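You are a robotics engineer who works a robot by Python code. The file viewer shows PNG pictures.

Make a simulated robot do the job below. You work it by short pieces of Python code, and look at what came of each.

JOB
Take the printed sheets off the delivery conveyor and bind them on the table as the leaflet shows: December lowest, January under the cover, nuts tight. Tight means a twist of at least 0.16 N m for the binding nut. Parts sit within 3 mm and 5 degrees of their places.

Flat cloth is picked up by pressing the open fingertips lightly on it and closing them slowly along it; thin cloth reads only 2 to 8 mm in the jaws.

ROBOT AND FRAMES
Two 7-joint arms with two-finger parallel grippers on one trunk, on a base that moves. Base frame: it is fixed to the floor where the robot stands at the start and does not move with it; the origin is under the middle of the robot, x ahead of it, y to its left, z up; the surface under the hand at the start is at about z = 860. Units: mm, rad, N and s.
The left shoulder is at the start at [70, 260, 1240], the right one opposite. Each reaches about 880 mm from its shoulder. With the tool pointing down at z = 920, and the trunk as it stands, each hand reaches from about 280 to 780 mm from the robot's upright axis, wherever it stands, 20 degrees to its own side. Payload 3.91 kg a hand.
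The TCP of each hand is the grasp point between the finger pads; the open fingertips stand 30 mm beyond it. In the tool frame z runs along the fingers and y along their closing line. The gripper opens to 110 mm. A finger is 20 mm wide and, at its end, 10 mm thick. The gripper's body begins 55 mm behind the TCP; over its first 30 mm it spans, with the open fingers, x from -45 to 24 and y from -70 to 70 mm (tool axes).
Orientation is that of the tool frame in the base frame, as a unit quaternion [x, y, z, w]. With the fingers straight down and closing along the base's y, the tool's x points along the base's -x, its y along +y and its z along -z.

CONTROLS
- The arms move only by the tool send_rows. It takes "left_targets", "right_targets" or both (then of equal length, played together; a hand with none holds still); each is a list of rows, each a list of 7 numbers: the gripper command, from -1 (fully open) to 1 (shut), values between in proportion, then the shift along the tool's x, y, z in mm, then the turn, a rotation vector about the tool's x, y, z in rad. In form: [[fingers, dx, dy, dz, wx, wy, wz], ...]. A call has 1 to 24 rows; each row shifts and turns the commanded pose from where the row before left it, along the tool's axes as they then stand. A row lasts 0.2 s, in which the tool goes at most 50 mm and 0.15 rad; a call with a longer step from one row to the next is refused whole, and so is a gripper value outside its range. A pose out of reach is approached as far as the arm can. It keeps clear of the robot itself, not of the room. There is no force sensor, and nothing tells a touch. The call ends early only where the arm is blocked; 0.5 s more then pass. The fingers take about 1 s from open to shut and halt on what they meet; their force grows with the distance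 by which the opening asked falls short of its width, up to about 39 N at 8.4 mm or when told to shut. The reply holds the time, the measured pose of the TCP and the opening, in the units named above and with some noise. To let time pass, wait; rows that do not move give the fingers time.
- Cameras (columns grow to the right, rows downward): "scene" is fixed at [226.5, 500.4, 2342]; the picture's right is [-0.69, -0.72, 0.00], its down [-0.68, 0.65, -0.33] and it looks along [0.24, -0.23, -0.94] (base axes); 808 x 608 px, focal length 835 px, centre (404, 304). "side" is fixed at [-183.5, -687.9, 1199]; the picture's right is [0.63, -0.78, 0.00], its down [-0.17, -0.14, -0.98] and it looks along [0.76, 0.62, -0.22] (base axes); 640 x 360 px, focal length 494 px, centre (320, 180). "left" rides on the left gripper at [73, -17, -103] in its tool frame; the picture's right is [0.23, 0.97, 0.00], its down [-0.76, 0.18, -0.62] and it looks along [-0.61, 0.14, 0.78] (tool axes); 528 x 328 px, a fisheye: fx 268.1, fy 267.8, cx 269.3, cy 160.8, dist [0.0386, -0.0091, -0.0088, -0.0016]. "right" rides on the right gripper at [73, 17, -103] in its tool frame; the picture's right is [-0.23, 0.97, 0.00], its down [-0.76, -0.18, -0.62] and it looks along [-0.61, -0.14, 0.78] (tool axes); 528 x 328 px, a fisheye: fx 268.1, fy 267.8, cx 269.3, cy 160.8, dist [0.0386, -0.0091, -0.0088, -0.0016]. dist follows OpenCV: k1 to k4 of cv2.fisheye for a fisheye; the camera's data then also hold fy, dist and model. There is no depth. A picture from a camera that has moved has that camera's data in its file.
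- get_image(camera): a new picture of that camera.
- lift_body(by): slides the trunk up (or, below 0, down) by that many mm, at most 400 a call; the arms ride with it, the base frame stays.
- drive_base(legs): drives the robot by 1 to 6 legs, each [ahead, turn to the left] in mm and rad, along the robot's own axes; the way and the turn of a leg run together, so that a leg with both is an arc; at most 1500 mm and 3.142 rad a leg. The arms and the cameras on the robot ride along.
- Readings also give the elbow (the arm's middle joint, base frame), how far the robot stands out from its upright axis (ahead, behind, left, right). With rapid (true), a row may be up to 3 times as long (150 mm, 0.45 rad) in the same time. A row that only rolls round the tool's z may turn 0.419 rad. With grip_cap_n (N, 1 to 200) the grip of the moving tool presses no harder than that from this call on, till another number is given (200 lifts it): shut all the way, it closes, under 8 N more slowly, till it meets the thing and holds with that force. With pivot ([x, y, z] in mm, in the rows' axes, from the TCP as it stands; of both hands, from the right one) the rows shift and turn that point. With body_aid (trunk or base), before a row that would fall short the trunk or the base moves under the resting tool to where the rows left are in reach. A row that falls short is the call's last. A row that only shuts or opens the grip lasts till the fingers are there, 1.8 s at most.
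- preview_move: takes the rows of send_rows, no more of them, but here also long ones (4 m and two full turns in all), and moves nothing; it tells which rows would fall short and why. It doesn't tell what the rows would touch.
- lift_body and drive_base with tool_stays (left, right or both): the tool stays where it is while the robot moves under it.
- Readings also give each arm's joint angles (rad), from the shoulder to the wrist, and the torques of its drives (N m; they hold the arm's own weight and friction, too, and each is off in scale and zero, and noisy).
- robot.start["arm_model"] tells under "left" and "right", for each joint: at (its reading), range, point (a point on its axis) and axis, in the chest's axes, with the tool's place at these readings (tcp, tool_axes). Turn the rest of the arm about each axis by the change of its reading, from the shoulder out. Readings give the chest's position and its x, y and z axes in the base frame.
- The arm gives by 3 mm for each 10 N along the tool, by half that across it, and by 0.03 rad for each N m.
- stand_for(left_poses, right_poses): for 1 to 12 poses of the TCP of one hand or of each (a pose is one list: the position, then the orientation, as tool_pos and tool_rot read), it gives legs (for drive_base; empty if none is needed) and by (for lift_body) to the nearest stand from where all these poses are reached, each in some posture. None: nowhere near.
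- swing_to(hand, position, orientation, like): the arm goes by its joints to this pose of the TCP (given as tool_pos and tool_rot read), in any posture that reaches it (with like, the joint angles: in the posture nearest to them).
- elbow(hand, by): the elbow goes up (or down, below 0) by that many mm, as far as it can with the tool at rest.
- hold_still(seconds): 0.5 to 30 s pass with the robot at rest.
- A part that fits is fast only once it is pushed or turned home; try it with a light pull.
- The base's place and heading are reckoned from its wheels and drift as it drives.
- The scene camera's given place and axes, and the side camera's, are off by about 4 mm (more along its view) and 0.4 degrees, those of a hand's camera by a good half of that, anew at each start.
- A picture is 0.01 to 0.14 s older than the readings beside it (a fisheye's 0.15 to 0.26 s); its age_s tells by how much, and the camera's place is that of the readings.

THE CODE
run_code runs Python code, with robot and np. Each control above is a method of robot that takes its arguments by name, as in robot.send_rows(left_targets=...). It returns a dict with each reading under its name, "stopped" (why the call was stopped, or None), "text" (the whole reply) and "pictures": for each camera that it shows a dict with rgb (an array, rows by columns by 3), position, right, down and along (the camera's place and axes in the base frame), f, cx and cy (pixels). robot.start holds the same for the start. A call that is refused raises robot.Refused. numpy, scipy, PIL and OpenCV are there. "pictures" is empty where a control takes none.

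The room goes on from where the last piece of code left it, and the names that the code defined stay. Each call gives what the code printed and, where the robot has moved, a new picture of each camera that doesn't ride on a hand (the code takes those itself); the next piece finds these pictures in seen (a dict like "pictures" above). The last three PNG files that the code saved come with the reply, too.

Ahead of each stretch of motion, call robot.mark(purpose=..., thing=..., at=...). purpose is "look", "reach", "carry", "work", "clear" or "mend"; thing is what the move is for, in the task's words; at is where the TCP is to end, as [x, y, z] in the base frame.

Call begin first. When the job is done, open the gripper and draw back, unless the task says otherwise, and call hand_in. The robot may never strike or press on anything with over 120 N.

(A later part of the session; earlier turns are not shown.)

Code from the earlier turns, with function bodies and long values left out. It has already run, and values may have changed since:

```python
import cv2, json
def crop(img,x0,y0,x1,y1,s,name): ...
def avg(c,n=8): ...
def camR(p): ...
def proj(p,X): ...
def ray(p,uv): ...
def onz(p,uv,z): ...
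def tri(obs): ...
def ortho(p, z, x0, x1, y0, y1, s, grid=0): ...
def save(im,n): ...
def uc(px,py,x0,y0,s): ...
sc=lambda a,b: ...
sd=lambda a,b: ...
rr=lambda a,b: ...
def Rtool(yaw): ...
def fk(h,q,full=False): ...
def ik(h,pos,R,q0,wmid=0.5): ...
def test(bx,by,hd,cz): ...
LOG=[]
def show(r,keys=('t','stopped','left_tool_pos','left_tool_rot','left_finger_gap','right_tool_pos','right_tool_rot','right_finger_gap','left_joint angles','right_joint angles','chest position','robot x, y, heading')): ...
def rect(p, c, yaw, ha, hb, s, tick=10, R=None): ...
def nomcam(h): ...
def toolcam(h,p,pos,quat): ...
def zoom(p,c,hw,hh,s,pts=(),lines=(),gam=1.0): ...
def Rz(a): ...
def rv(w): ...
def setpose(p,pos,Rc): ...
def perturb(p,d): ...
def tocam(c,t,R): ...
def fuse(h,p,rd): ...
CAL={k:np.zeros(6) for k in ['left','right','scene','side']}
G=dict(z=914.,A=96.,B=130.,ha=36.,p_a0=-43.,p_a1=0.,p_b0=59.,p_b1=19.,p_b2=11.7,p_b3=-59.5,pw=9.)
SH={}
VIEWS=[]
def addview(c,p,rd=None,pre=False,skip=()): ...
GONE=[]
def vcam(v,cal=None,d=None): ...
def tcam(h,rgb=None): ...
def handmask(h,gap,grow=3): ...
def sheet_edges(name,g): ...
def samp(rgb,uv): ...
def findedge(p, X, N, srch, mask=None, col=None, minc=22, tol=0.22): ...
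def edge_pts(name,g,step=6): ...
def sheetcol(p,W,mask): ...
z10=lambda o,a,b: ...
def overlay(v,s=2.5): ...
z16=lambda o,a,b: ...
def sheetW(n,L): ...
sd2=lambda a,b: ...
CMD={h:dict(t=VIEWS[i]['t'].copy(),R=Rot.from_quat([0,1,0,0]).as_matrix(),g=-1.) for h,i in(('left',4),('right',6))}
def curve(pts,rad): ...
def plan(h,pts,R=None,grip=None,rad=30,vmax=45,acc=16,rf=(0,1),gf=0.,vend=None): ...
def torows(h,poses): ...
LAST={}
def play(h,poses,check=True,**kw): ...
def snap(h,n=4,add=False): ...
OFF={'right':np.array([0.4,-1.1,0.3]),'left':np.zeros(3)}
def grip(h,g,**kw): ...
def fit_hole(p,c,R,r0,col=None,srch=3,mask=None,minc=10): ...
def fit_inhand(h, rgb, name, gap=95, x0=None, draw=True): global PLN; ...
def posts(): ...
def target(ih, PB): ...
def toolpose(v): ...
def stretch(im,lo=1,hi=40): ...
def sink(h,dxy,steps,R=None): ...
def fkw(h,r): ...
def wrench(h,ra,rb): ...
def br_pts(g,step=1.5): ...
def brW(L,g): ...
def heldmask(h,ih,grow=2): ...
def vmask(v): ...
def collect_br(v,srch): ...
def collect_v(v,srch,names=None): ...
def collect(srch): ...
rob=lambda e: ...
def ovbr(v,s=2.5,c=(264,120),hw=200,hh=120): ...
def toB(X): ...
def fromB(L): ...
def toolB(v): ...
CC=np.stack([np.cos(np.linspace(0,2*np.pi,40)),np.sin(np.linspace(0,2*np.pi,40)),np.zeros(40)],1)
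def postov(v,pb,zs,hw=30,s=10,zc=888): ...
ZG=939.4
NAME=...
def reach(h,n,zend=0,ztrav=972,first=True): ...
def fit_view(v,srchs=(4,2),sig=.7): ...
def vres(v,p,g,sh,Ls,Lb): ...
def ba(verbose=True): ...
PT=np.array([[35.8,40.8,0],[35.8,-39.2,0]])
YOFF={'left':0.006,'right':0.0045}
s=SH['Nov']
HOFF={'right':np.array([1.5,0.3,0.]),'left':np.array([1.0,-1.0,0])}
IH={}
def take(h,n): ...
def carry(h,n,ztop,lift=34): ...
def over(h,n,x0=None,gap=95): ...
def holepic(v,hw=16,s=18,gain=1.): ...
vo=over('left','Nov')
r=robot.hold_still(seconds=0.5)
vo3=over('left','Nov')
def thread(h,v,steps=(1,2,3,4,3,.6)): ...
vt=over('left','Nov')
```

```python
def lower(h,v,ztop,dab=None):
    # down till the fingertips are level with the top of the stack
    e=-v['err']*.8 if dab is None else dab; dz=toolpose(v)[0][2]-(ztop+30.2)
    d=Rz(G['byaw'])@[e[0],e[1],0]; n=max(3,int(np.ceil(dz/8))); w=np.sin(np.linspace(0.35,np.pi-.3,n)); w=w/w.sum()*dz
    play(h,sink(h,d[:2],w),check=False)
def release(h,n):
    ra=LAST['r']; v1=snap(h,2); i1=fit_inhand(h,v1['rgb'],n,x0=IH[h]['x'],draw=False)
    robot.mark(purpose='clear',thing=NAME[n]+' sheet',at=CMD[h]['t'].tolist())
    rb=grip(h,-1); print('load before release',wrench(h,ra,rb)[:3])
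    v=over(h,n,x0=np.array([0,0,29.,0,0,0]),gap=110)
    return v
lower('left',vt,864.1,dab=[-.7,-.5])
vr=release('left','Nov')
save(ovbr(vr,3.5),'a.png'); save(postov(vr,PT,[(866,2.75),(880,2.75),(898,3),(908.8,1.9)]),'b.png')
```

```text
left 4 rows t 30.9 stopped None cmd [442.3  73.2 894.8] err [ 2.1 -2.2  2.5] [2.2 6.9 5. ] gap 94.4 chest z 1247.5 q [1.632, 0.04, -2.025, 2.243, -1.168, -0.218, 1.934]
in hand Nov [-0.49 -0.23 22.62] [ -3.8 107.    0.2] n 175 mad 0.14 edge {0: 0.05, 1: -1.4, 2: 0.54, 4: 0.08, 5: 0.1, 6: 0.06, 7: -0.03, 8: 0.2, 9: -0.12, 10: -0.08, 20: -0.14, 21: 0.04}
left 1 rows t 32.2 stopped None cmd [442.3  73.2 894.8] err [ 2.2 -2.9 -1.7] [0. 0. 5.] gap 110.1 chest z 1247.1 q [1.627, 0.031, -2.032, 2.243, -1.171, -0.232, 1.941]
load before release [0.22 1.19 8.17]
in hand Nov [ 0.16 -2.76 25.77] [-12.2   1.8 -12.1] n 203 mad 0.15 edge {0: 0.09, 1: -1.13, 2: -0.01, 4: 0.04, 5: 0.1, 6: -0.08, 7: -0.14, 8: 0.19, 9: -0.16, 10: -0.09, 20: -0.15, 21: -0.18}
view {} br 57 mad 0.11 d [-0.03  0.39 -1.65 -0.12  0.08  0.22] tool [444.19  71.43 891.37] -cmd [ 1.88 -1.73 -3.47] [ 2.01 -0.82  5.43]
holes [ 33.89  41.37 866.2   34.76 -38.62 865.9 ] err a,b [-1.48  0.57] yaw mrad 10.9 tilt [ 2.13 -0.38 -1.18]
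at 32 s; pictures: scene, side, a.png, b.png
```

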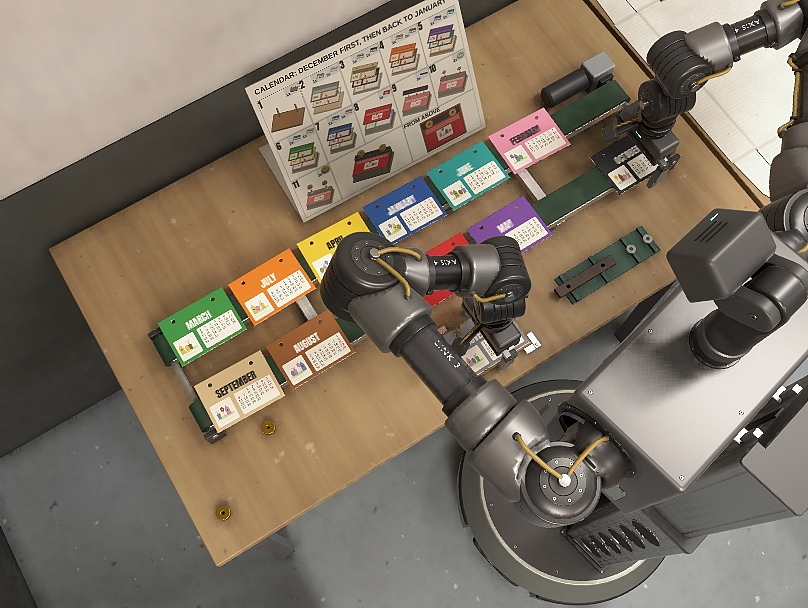

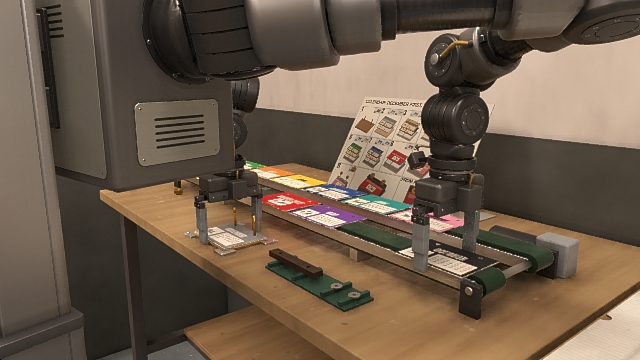

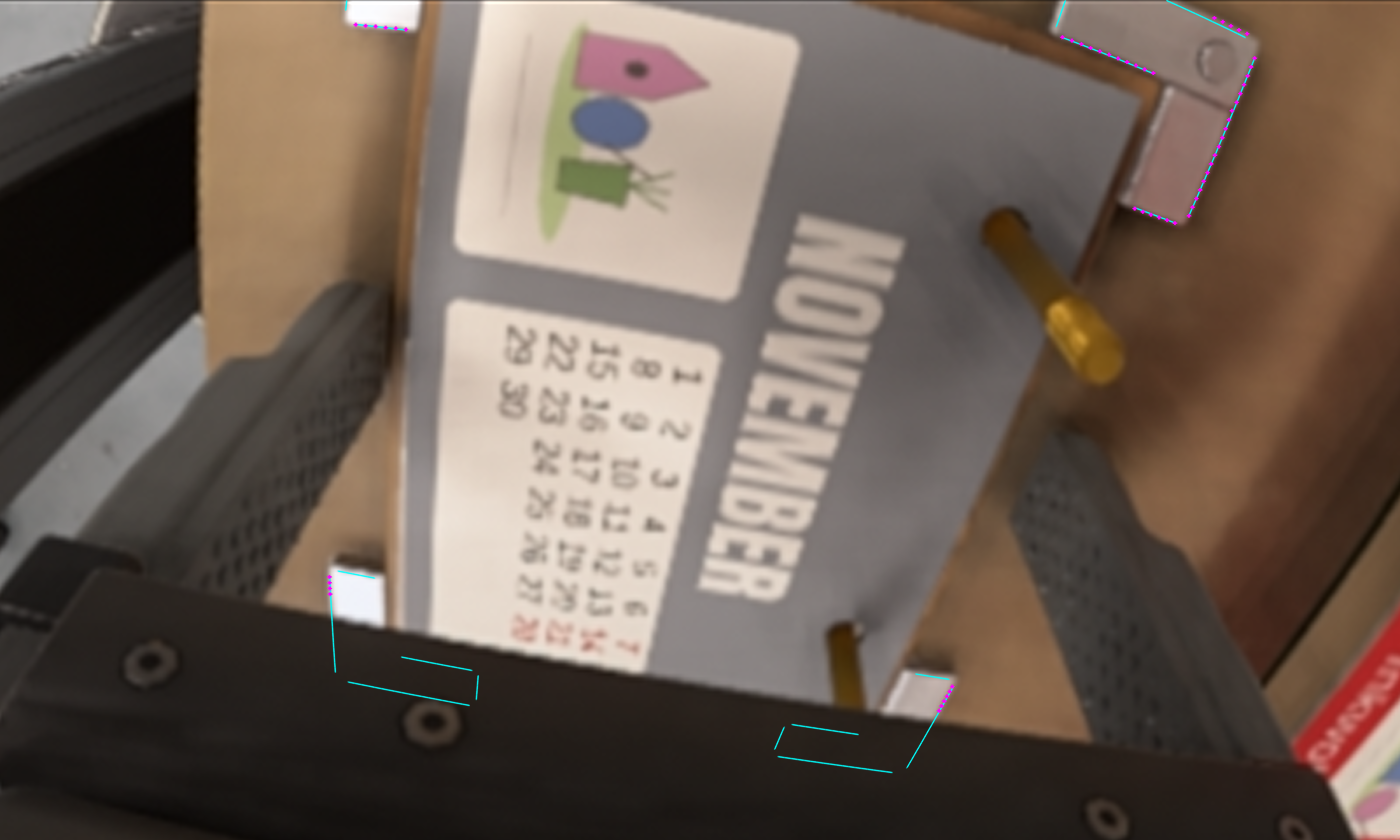

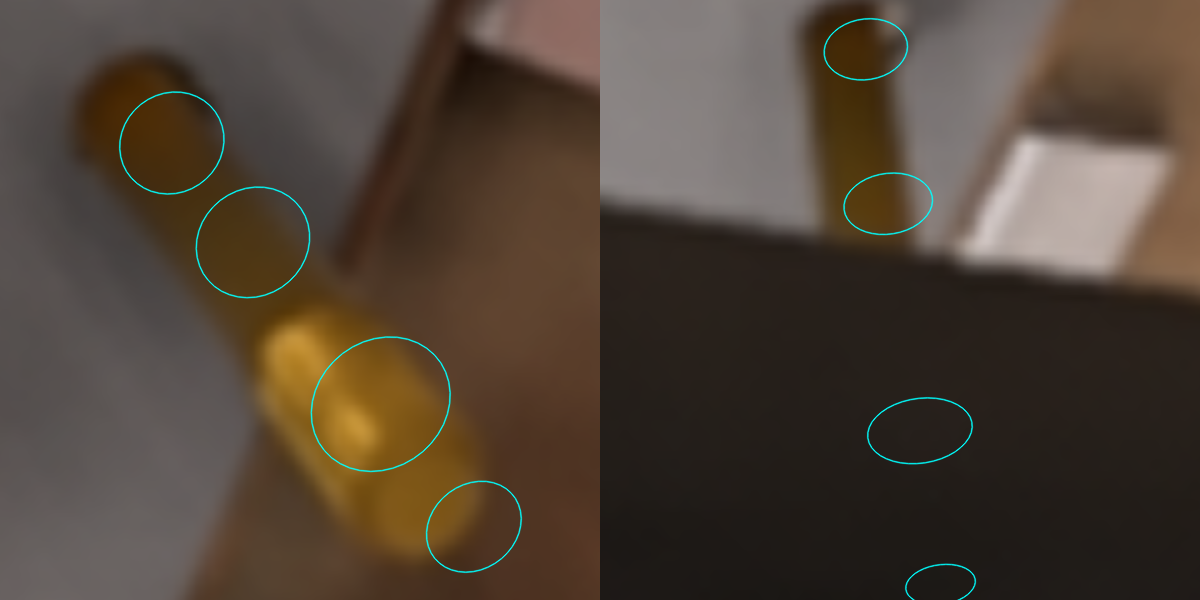

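```python
for r_ in LOG[-5:]:
    T,R=fkw('left',r_); print(r_['t'],np.array(r_['left_tool_pos']),T,r_['left_joint torques'])
OFF['left']=np.array([1.2,-1.6,-1.7]); HOFF['left']=np.array([1.0,-1.2,-1.4]); HOFF['right']=np.array([1.4,0.3,-1.5])
def settle(ps,d=.4):
    p,R,g=ps[-1]; return ps[:-1]+[(p+[0,0,d],R,g),(p,R,g)]
def reach(h,n,zend=0,ztrav=972,first=True):
    s=SH[n]; c=CMD[h]['t']; end=np.array([s[0],s[1],ZG+zend])-OFF[h]
    pts=([np.r_[c[:2],ztrav]] if first else [])+[np.r_[end[:2],max(ztrav,end[2]+20)],end]
    ps=plan(h,pts,Rz(-YOFF[h])@Rtool(s[2]),rad=[22,18] if first else 25,rf=(.15,.85) if first else (0,.85))
    pv=robot.preview_move(**{h+'_targets':torows(h,ps)})['text']
    if pv!='every row is in reach': raise RuntimeError(pv)
    robot.mark(purpose='reach',thing=NAME[n]+' sheet',at=[s[0],s[1],ZG])
    play(h,ps,check=False)
def carry(h,n,ztop,lift=34):
    ih=IH[h]; xy,Rg=target(ih,fromB(PT)); c=CMD[h]['t']
    end=np.r_[xy,914.5+ih['t'][2]]-HOFF[h]
    ps=settle(plan(h,[c+[0,0,lift],np.r_[end[:2],c[2]+lift],end],Rz(-YOFF[h])@Rg,rad=20,rf=(.1,.9)))
    pv=robot.preview_move(**{h+'_targets':torows(h,ps)})['text']
    if pv!='every row is in reach': raise RuntimeError(pv)
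    robot.mark(purpose='carry',thing=NAME[n]+' sheet',at=[xy[0],xy[1],ztop+34])
    play(h,ps,check=False)
reach('left','Sep')
sn=avg('scene',6); cs2=perturb(sn,CAL['scene'])
save(np.hstack([rect(x,fromB([0,0,863.5]),G['byaw'],70,85,5) for x in(vcam(VIEWS[0]),cs2)]),'c.png')
PT=np.array([[33.7,41.0,0],[34.5,-39.0,0]])
take('right','Oct'); carry('right','Oct',866)
vo=over('right','Oct'); save(ovbr(vo,3.5),'a.png'); save(holepic(vo,gain=2.2),'b.png')
```

```text
25.3 [609.1 182.  938.1] [608.69 181.89 938.56] [20.86, -0.73, 6.58, -0.64, 0.04, 0.06, -0.1]
27.8 [443.   70.5 940.1] [442.85  71.33 939.02] [17.33, 1.26, 5.75, 0.51, 0.02, -0.03, -0.01]
29.8 [445.8  71.8 926.4] [444.92  71.7  925.64] [18.81, 1.19, 5.8, 0.76, -0.08, -0.38, -0.03]
30.9 [444.4  71.  897.3] [445.1   71.43 896.83] [15.56, 0.68, 5.18, 1.11, 0.44, -0.28, -0.04]
32.2 [444.5  70.3 893.1] [444.3   71.1  893.66] [18.48, 0.44, 5.61, 1.39, -0.05, -0.07, 0.08]
left 17 rows t 35.9 stopped None cmd [666.1 465.6 941.1] err [-1.4  0.6  0.4] [1.6 1.2 1.1] gap 110.1 chest z 1238.3 q [1.84, 0.852, -2.211, 1.457, -1.157, 0.223, 0.353]
right 1 rows t 37.6 stopped None cmd [ 489.9 -378.3  939.6] err [2.7 0.5 0.4] [4.4 1.  5.8] gap 94.6 chest z 1238.3 q [1.841, 1.066, -2.098, 2.302, -1.267, -0.089, -1.754]
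in hand Oct [ 1.2  -0.46 25.23] [-7.7  6.3  2.9] n 166 mad 0.17 edge {0: 0.13, 1: -1.18, 2: 0.31, 4: 0.04, 5: 0.15, 6: 0.13, 7: -0.11, 8: 0.54, 9: -0.06, 10: -0.09, 20: -0.09, 21: -0.3}
right 16 rows t 41.0 stopped None cmd [440.1  70.4 941.2] err [ 2.4  0.9 -1.6] [1.5 1.3 1.2] gap 94.6 chest z 1240.7 q [1.747, -0.286, -1.871, 1.939, -1.182, 0.035, -0.735]
in hand Oct [ 0.93 -0.54 25.58] [-14.3   1.9   2.1] n 207 mad 0.24 edge {0: 0.16, 1: -0.84, 2: -0.23, 4: -0.05, 5: 0.1, 6: -0.27, 7: -0.41, 8: 0.11, 9: 0.05, 10: -0.16, 20: -0.5, 21: -0.27}
view {} br 31 mad 0.04 d [-0.42 -0.3   0.45 -0.01  0.06  0.14] tool [441.52  71.4  940.58] -cmd [ 1.44  1.05 -0.65] [2.28 0.08 0.56]
holes [ 33.63  41.41 915.65  34.17 -38.59 915.32] err a,b [-0.2   0.41] yaw mrad -3.2 tilt [2.22 0.54 8.93]
at 41 s; pictures: scene, side, c.png, a.png, b.png
```

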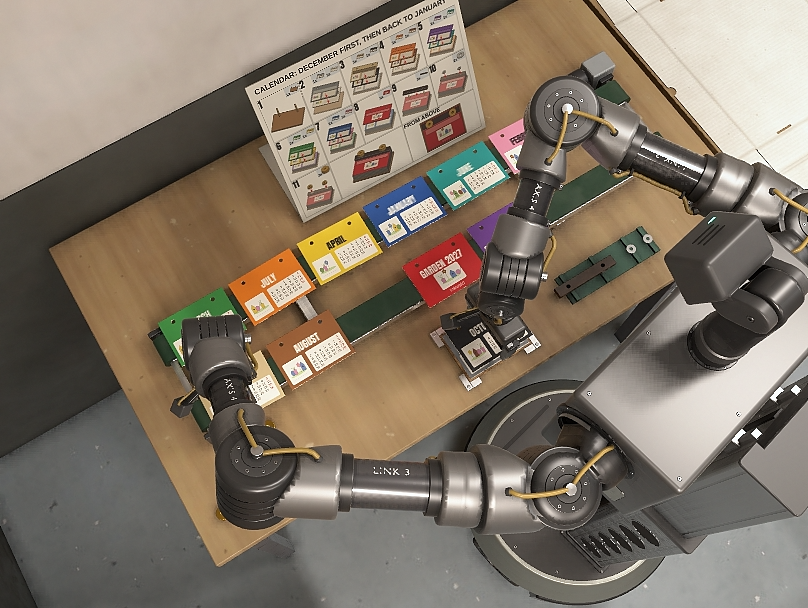

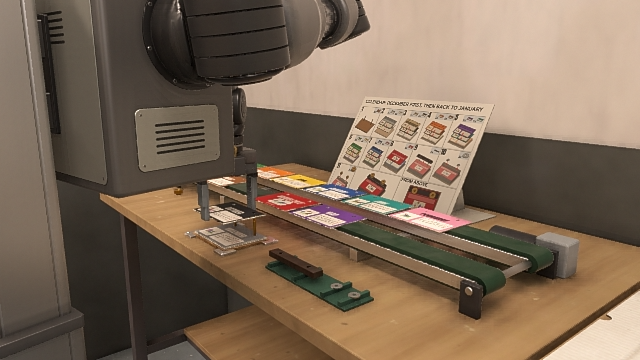

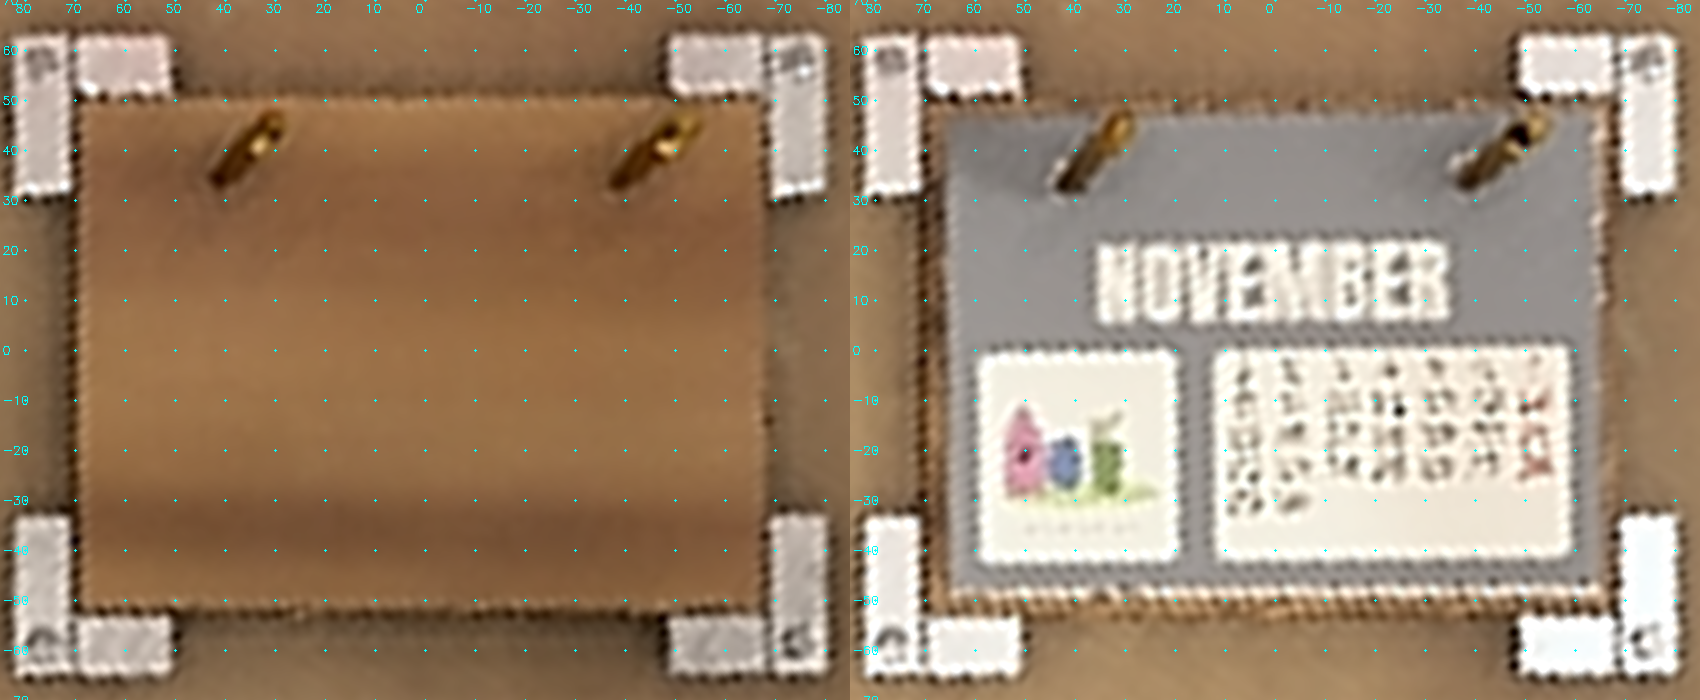

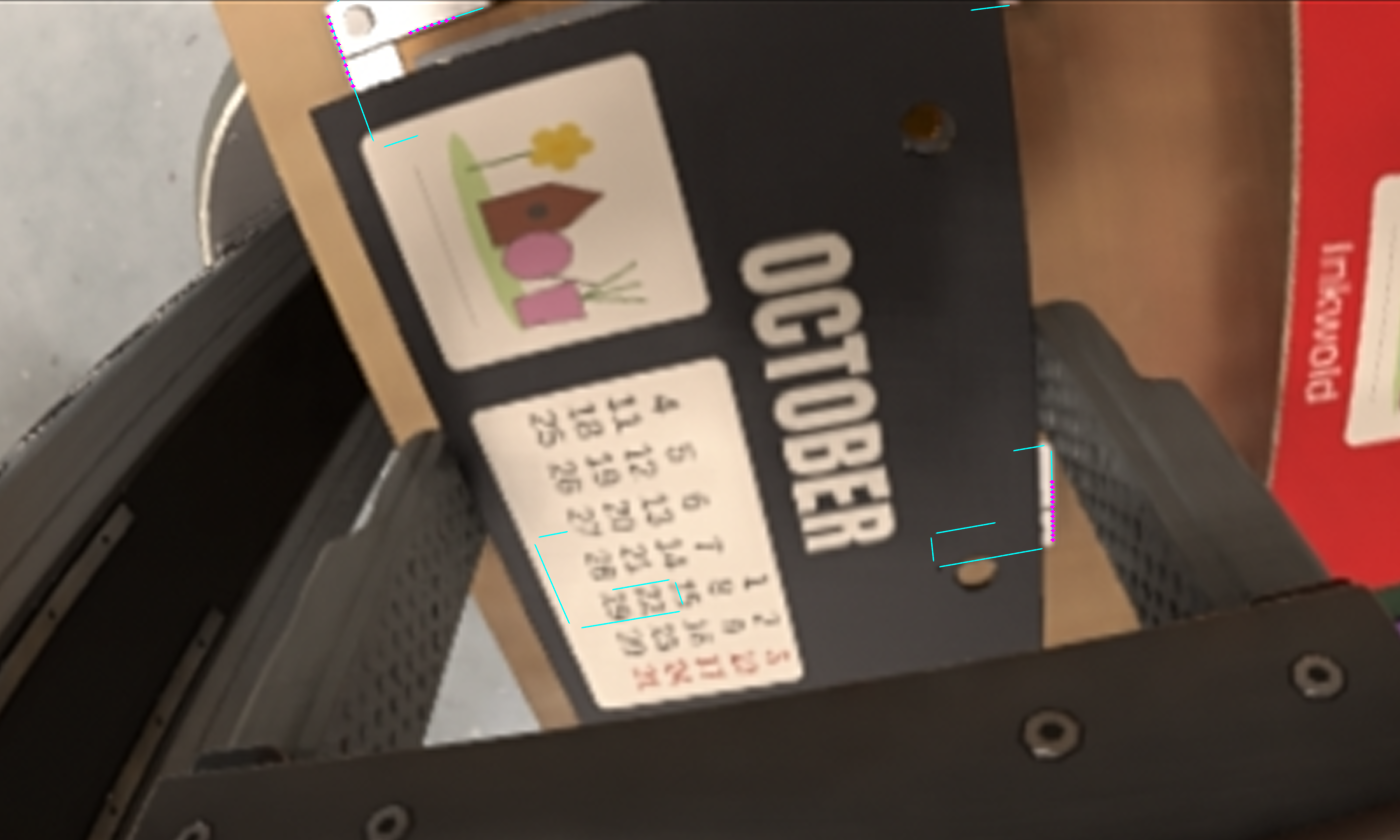

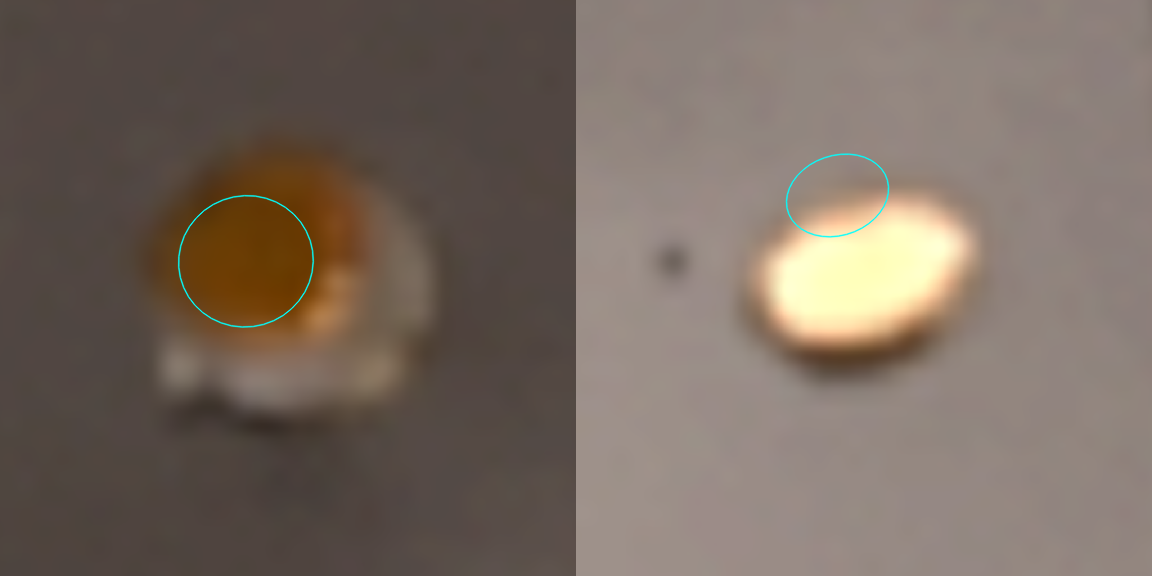

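```python
def place(h,v,ztop,clr=3.,extra=(0,0)):
    e=v['err']-np.array(extra); Rn=Rz(-v['yerr'])@CMD[h]['R']
    d=Rz(G['byaw'])@[-e[0],-e[1]+35*v['yerr'],0]
    dz=toolpose(v)[0][2]-.5-(ztop+30+clr); steps=[1.5,3,4]; rest=dz-sum(steps)-.4
    n=max(2,int(np.ceil(rest/8))); w=np.sin(np.linspace(0.9,np.pi-.45,n)); steps+=list(w/w.sum()*rest)+[.4]
    LAST['free']=LAST['r']
    play(h,sink(h,d[:2],steps,Rn),check=False)
    print('load',wrench(h,LAST['r'],LAST['free'])[:3])
place('right',vo,866,extra=(.25,0))
vp=over('right','Oct'); save(ovbr(vp,3.5),'a.png'); save(postov(vp,PT,[(874,2.75),(885,2.75),(898,3),(908.8,1.9)],zc=892),'b.png')
save(zoom(avg('side',4),(240,225),55,42,12)[0],'c.png')
```

```text
right 9 rows t 43.1 stopped None cmd [440.4  69.8 900.2] err [ 1.5 -1.   0.6] [1.5 1.3 3.7] gap 94.6 chest z 1240.7 q [1.667, -0.298, -1.948, 1.897, -1.155, -0.04, -0.777]
load [ 2.36 -1.36  1.4 ]
in hand Oct [ 0.79 -0.5  25.21] [-11.9 102.1   1.7] n 196 mad 0.2 edge {0: 0.34, 1: -1.01, 2: -0.38, 4: 0.03, 5: 0.15, 6: -0.12, 7: -0.28, 8: 0.12, 9: 0.05, 10: -0.2, 11: -0.14, 20: -0.28, 21: -0.2}
view {} br 60 mad 0.07 d [ 0.31  1.13  0.18 -0.02  0.   -0.25] tool [441.74  70.2  900.89] -cmd [1.33 0.45 0.74] [3.49 2.04 2.74]
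holes [ 33.84  40.12 880.2   34.86 -39.43 871.81] err a,b [ 0.25 -0.66] yaw mrad 2.8 tilt [ 3.01  2.69 14.32]
at 43 s; pictures: scene, side, a.png, b.png, c.png
```

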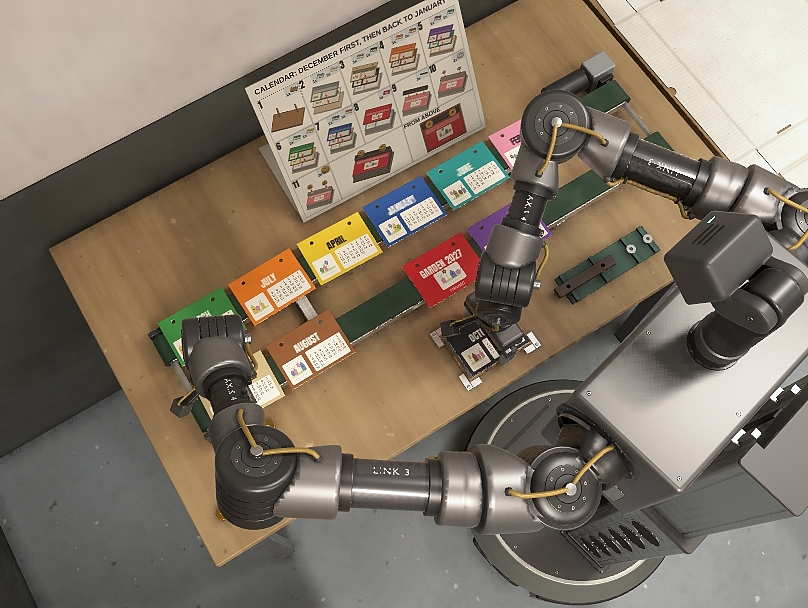

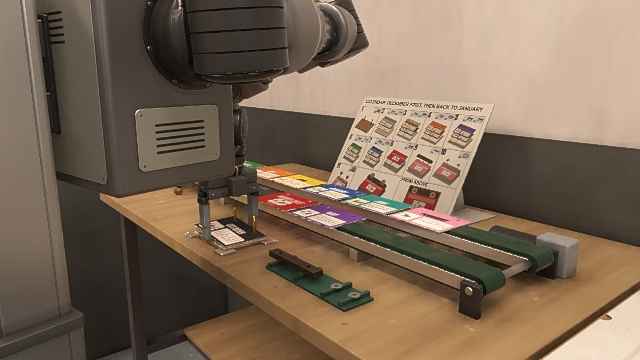

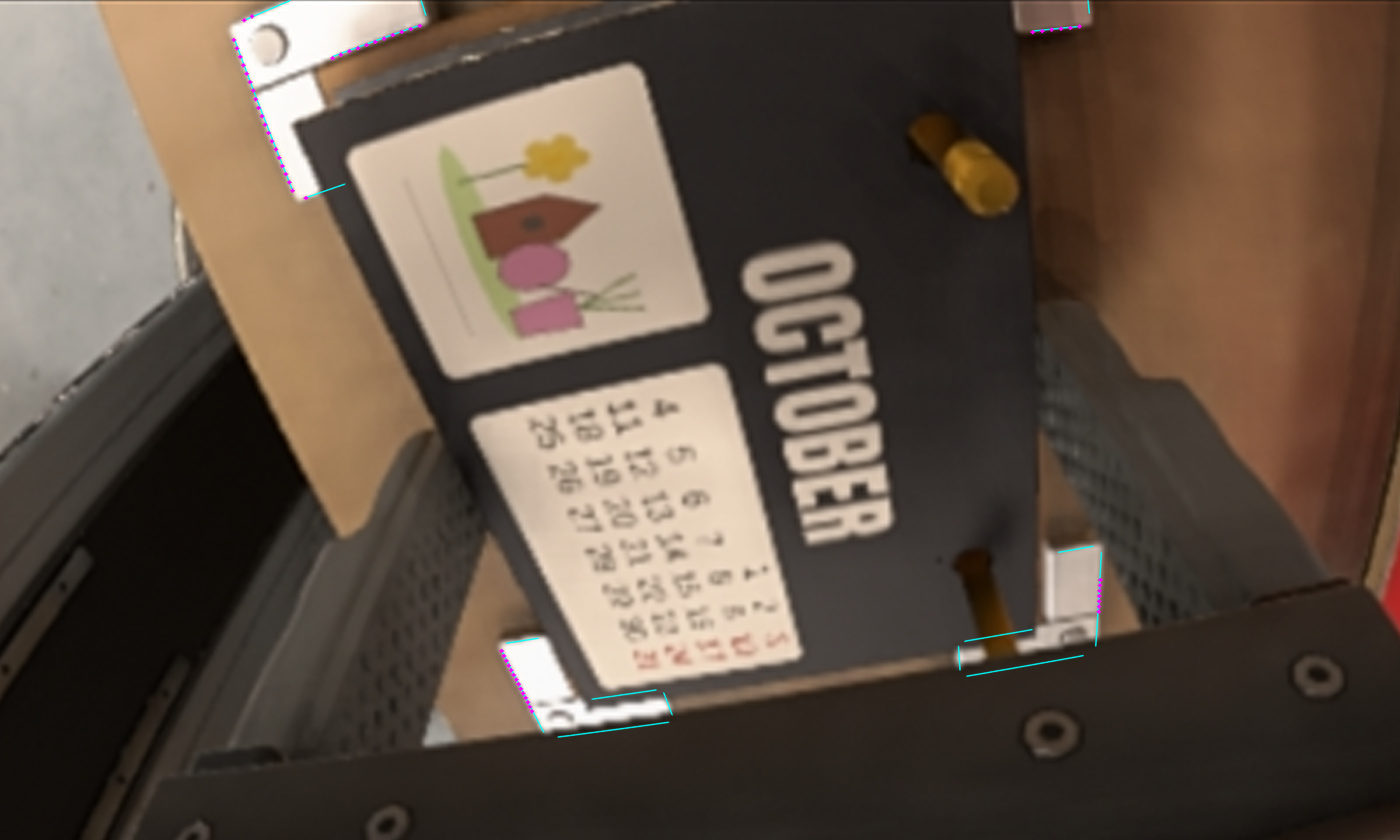

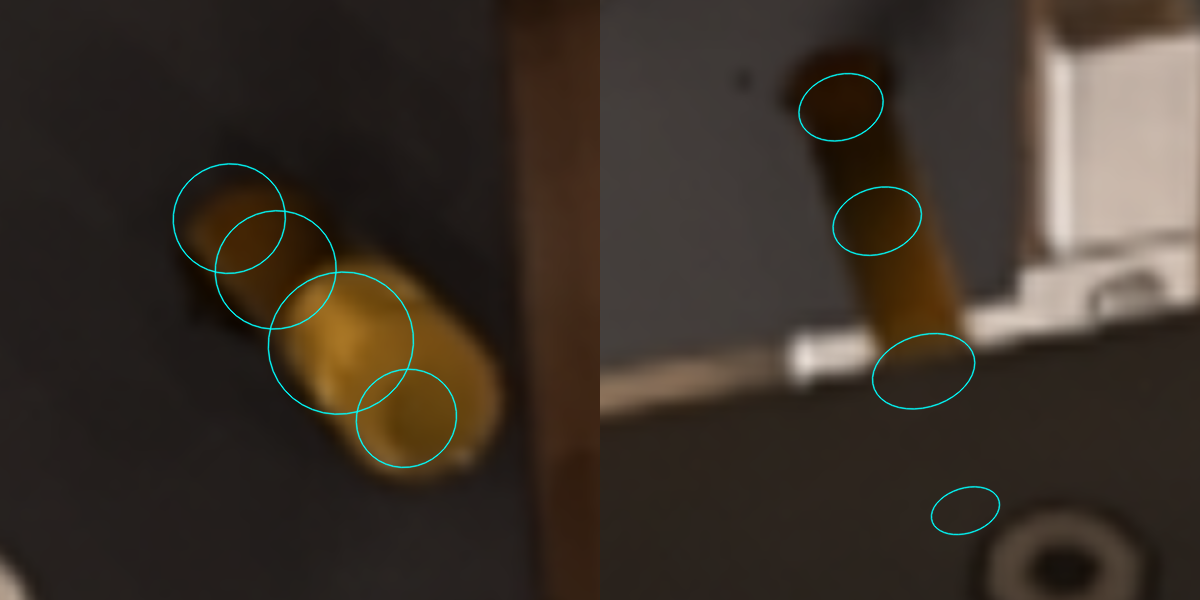

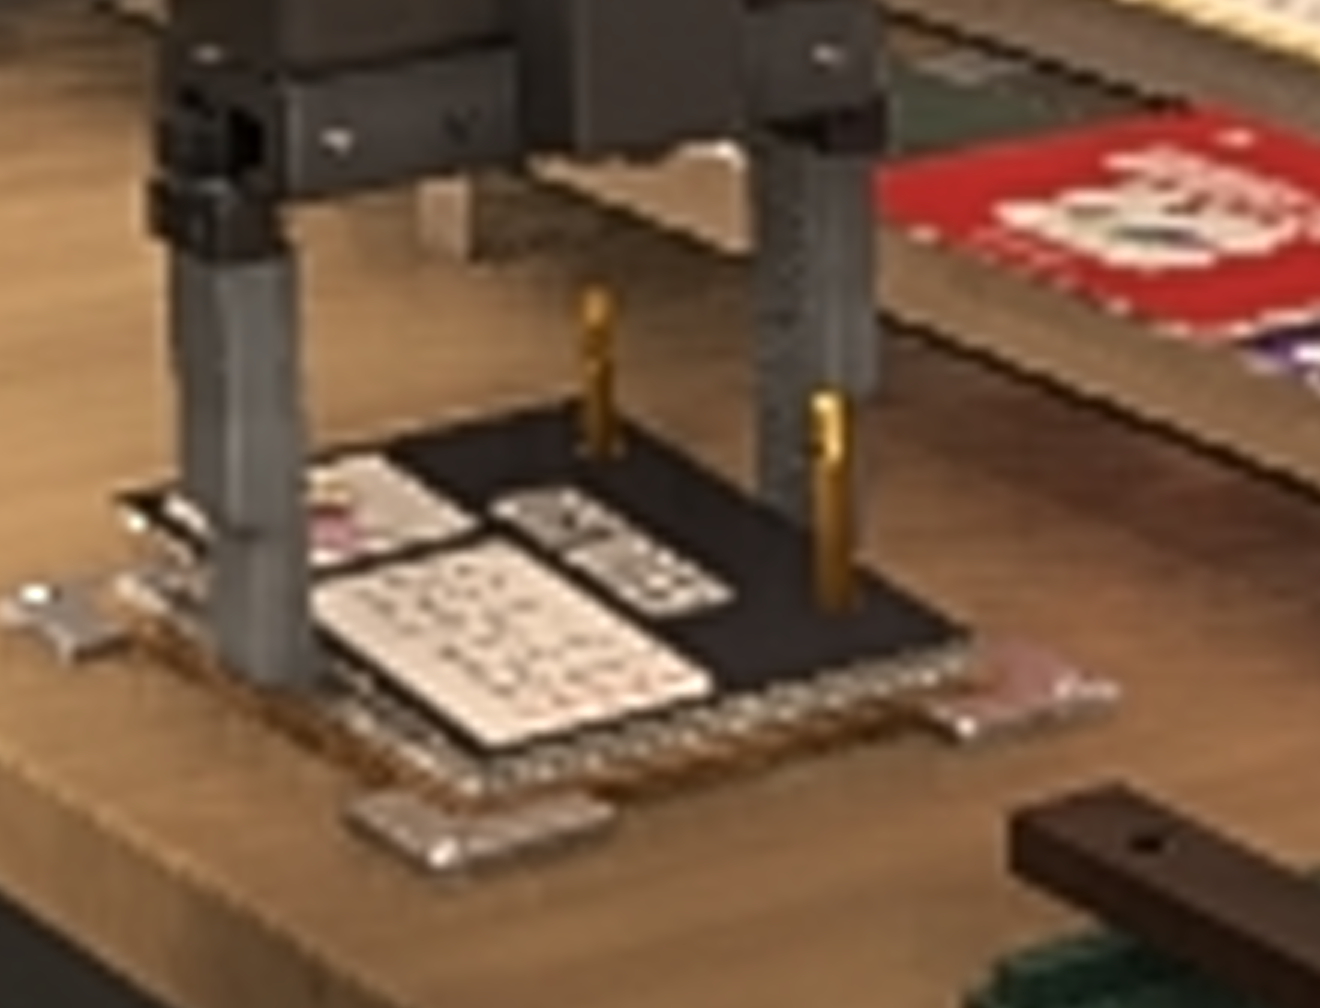

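```python
def release(h,n):
    ra=LAST['r']
    robot.mark(purpose='clear',thing=NAME[n]+' sheet',at=CMD[h]['t'].tolist())
    rb=grip(h,-1); print('load before release',wrench(h,ra,rb)[:3])
    return over(h,n,x0=np.array([IH[h]['x'][0],0,31.5,0,0,0]),gap=110)
def relpic(vr,zt):
    save(np.vstack([cv2.resize(ovbr(vr,3),(1200,720)),postov(vr,PT,[(zt,2.75),((zt+898)/2,2.75),(898,3),(908.8,1.9)],zc=(zt+909)/2)]),'a.png')
vr=release('right','Oct'); relpic(vr,868)
save(zoom(avg('side',4),(240,225),55,42,12)[0],'c.png')
```

```text
right 1 rows t 43.6 stopped None cmd [440.4  69.8 900.2] err [ 1.3 -2.1  0.7] [1.5 1.3 3.7] gap 109.9 chest z 1240.7 q [1.665, -0.298, -1.948, 1.899, -1.155, -0.042, -0.777]
load before release [1.54 0.18 0.08]
in hand Oct [ 1.61  0.31 30.94] [-16.9   2.6   3.4] n 235 mad 0.22 edge {0: 0.16, 1: -0.67, 2: -0.23, 4: 0.03, 5: 0.05, 6: -0.2, 7: -0.27, 8: 0.12, 9: 0.01, 10: -0.28, 11: 0.02, 20: 0.0, 21: -0.3}
view {} br 67 mad 0.08 d [-0.53  1.34 -1.11  0.04  0.09 -0.15] tool [440.77  69.71 899.67] -cmd [ 0.36 -0.05 -0.49] [2.58 1.26 3.42]
holes [ 33.84  40.47 869.47  34.77 -39.52 869.07] err a,b [ 0.2  -0.52] yaw mrad 1.6 tilt [ 2.27  1.75 14.99]
at 44 s; pictures: scene, side, a.png, c.png
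```

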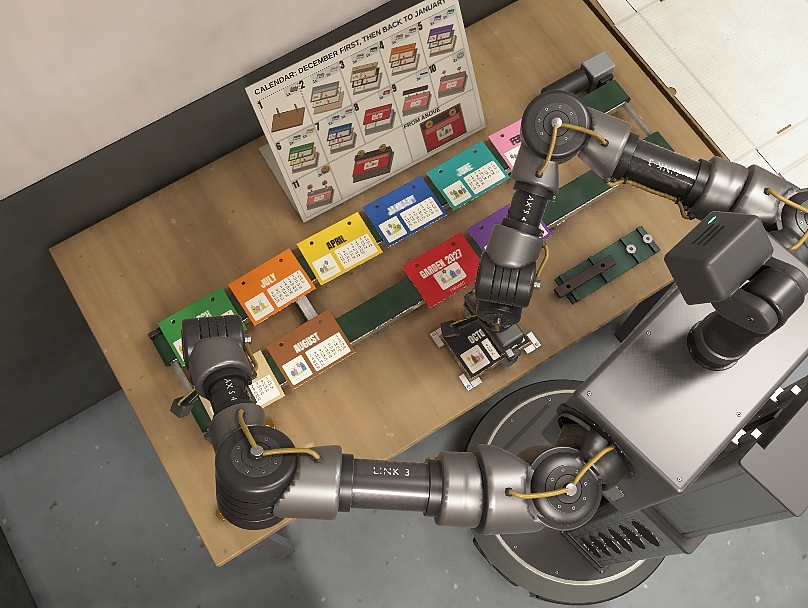

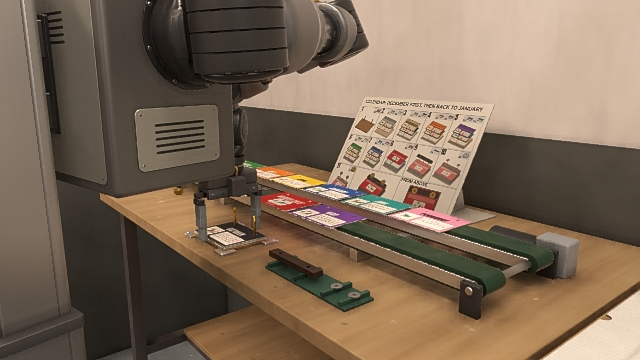

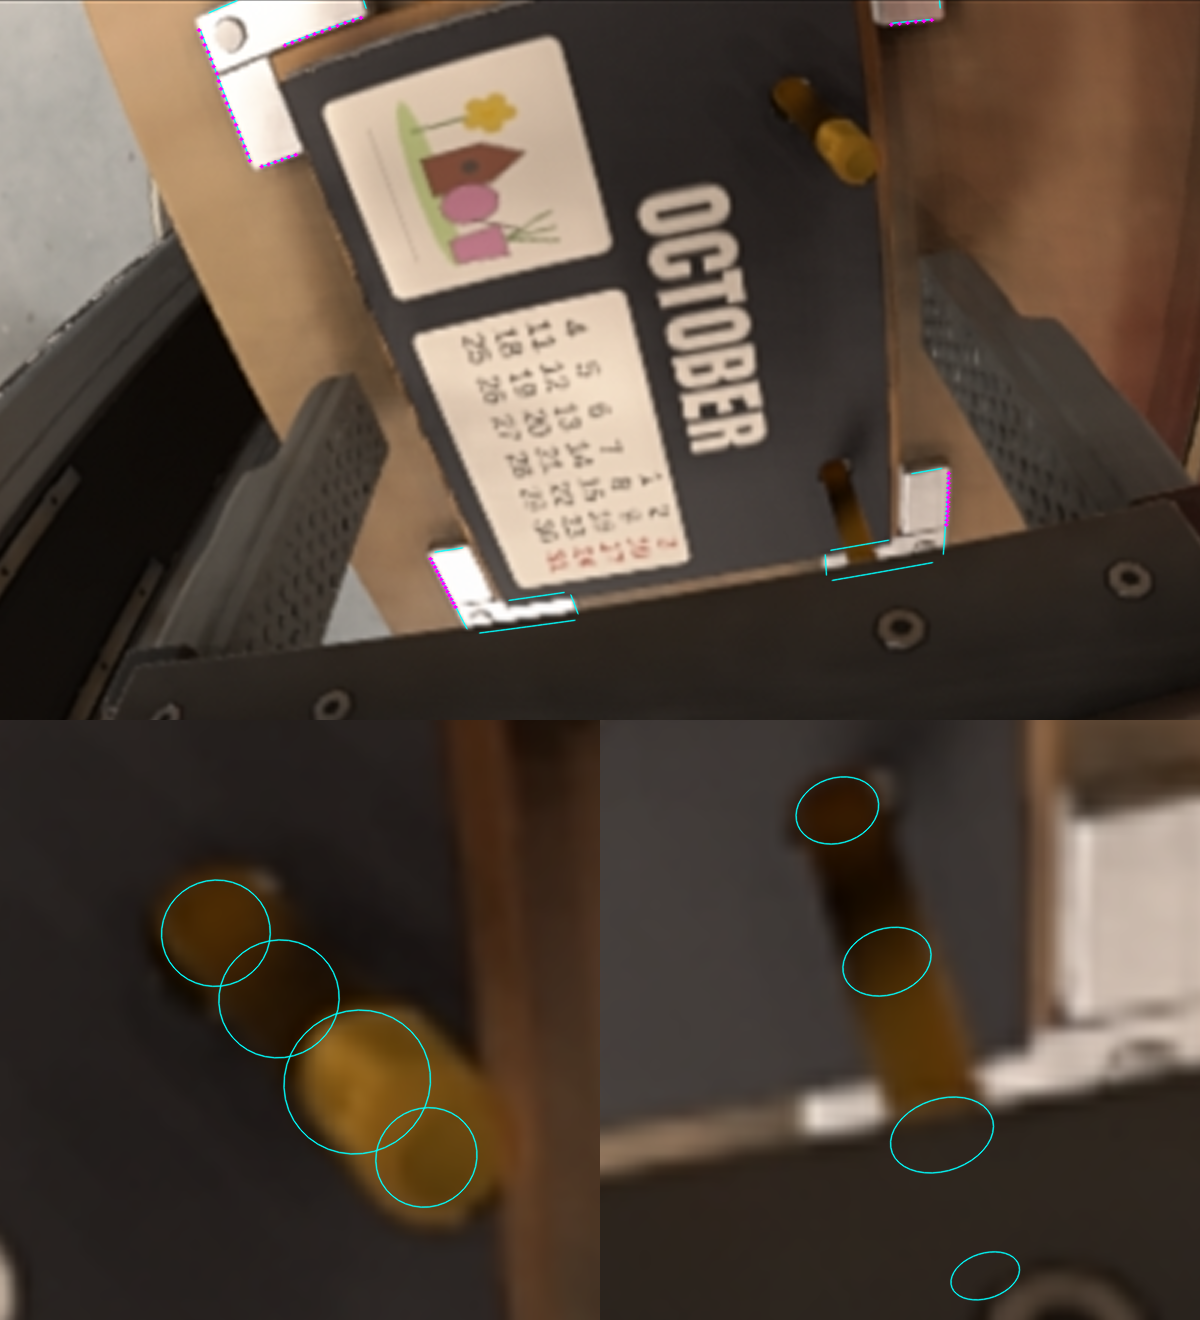

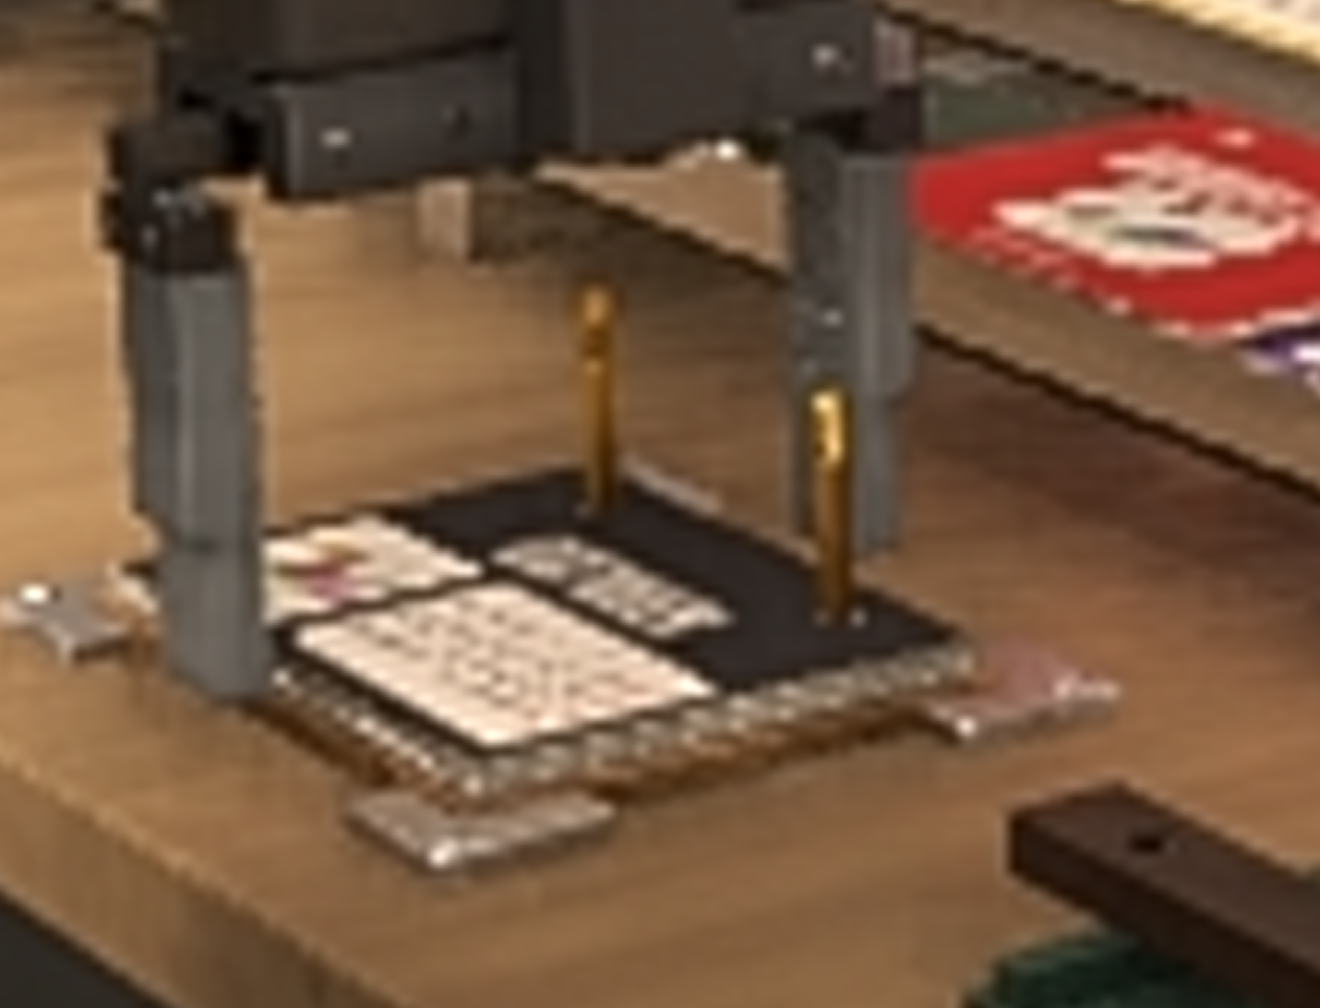

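```python
cs=vcam(VIEWS[0]); cd=vcam(VIEWS[2])
tl=tri([(cs,np.array([245.5,87.5])),(cd,np.array([365,97.]))])[0]; bl=onz(cs,np.array([304,222.]),858); brr=onz(cs,np.array([485,127.]),858)
print(toB(tl),toB(bl),toB(brr),'Jun',toB(np.r_[SH['Jun'][:2],913]))
lean=(toB(tl)[0]-toB(bl)[0])/(tl[2]-858); clear=toB(bl)[0]+lean*50-toB(np.r_[SH['Jun'][:2],913])[0]-70; print('lean',lean,'clear',clear)
assert clear>12
PT=np.array([[34.0,41.3,0],[34.8,-38.7,0]])
OFF['right']=np.array([1.5,-.6,-.6])
reach('right','Jun')
take('left','Sep'); carry('left','Sep',868.5)
vo=over('left','Sep'); save(np.vstack([cv2.resize(ovbr(vo,3),(1152,691)),holepic(vo,gain=1.3)]),'a.png')
```

```text
[ 535.77  161.89 1119.11] [385.35 165.64 858.  ] [ 374.61 -252.49  858.  ] Jun [ 280.4  -142.69  913.  ]
lean 0.5761061005295902 clear 63.75087165872185
right 14 rows t 46.9 stopped None cmd [ 686.  -125.5  940. ] err [ 1.8 -0.9 -0.1] [-3.1 -2.5  0.2] gap 109.9 chest z 1241.3 q [1.765, 0.194, -2.087, 1.482, -1.112, 0.229, -1.648]
left 1 rows t 48.4 stopped None cmd [666.1 465.6 941.1] err [1.3 0.8 0.4] [1.6 1.2 1.1] gap 94.4 chest z 1241.3 q [1.833, 0.85, -2.21, 1.452, -1.154, 0.222, 0.353]
in hand Sep [-3.36 -0.22 27.38] [-7.1  4.3  0.5] n 201 mad 0.13 edge {0: 0.09, 1: -1.01, 2: 0.13, 4: 0.11, 5: 0.09, 6: 0.08, 7: -0.15, 8: 0.3, 9: -0.12, 10: -0.04, 20: 0.33, 21: 0.4}
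left 16 rows t 51.9 stopped None cmd [441.5  76.6 943.3] err [ 1.  -2.4 -1.5] [ 1.3 -1.5 -0.5] gap 94.4 chest z 1239.2 q [1.749, 0.059, -1.923, 2.346, -1.201, -0.105, 2.032]
in hand Sep [-3.4  -0.23 27.46] [-4.7  4.4 -0.1] n 193 mad 0.12 edge {0: -0.04, 1: -1.25, 2: 0.27, 4: 0.03, 5: 0.11, 6: 0.15, 7: -0.08, 8: 0.27, 9: -0.07, 10: -0.0, 20: 0.16, 21: 0.02}
view {} br 30 mad 0.09 d [-1.19  0.34 -0.82 -0.01  0.21  0.18] tool [441.3   74.9  941.53] -cmd [-0.18 -1.7  -1.75] [ 1.4  -1.34 -0.83]
holes [ 33.19  40.35 914.51  33.49 -39.65 914.03] err a,b [-1.06 -0.95] yaw mrad -6.2 tilt [ 1.64 -1.03  3.62]
at 52 s; pictures: scene, side, a.png
```

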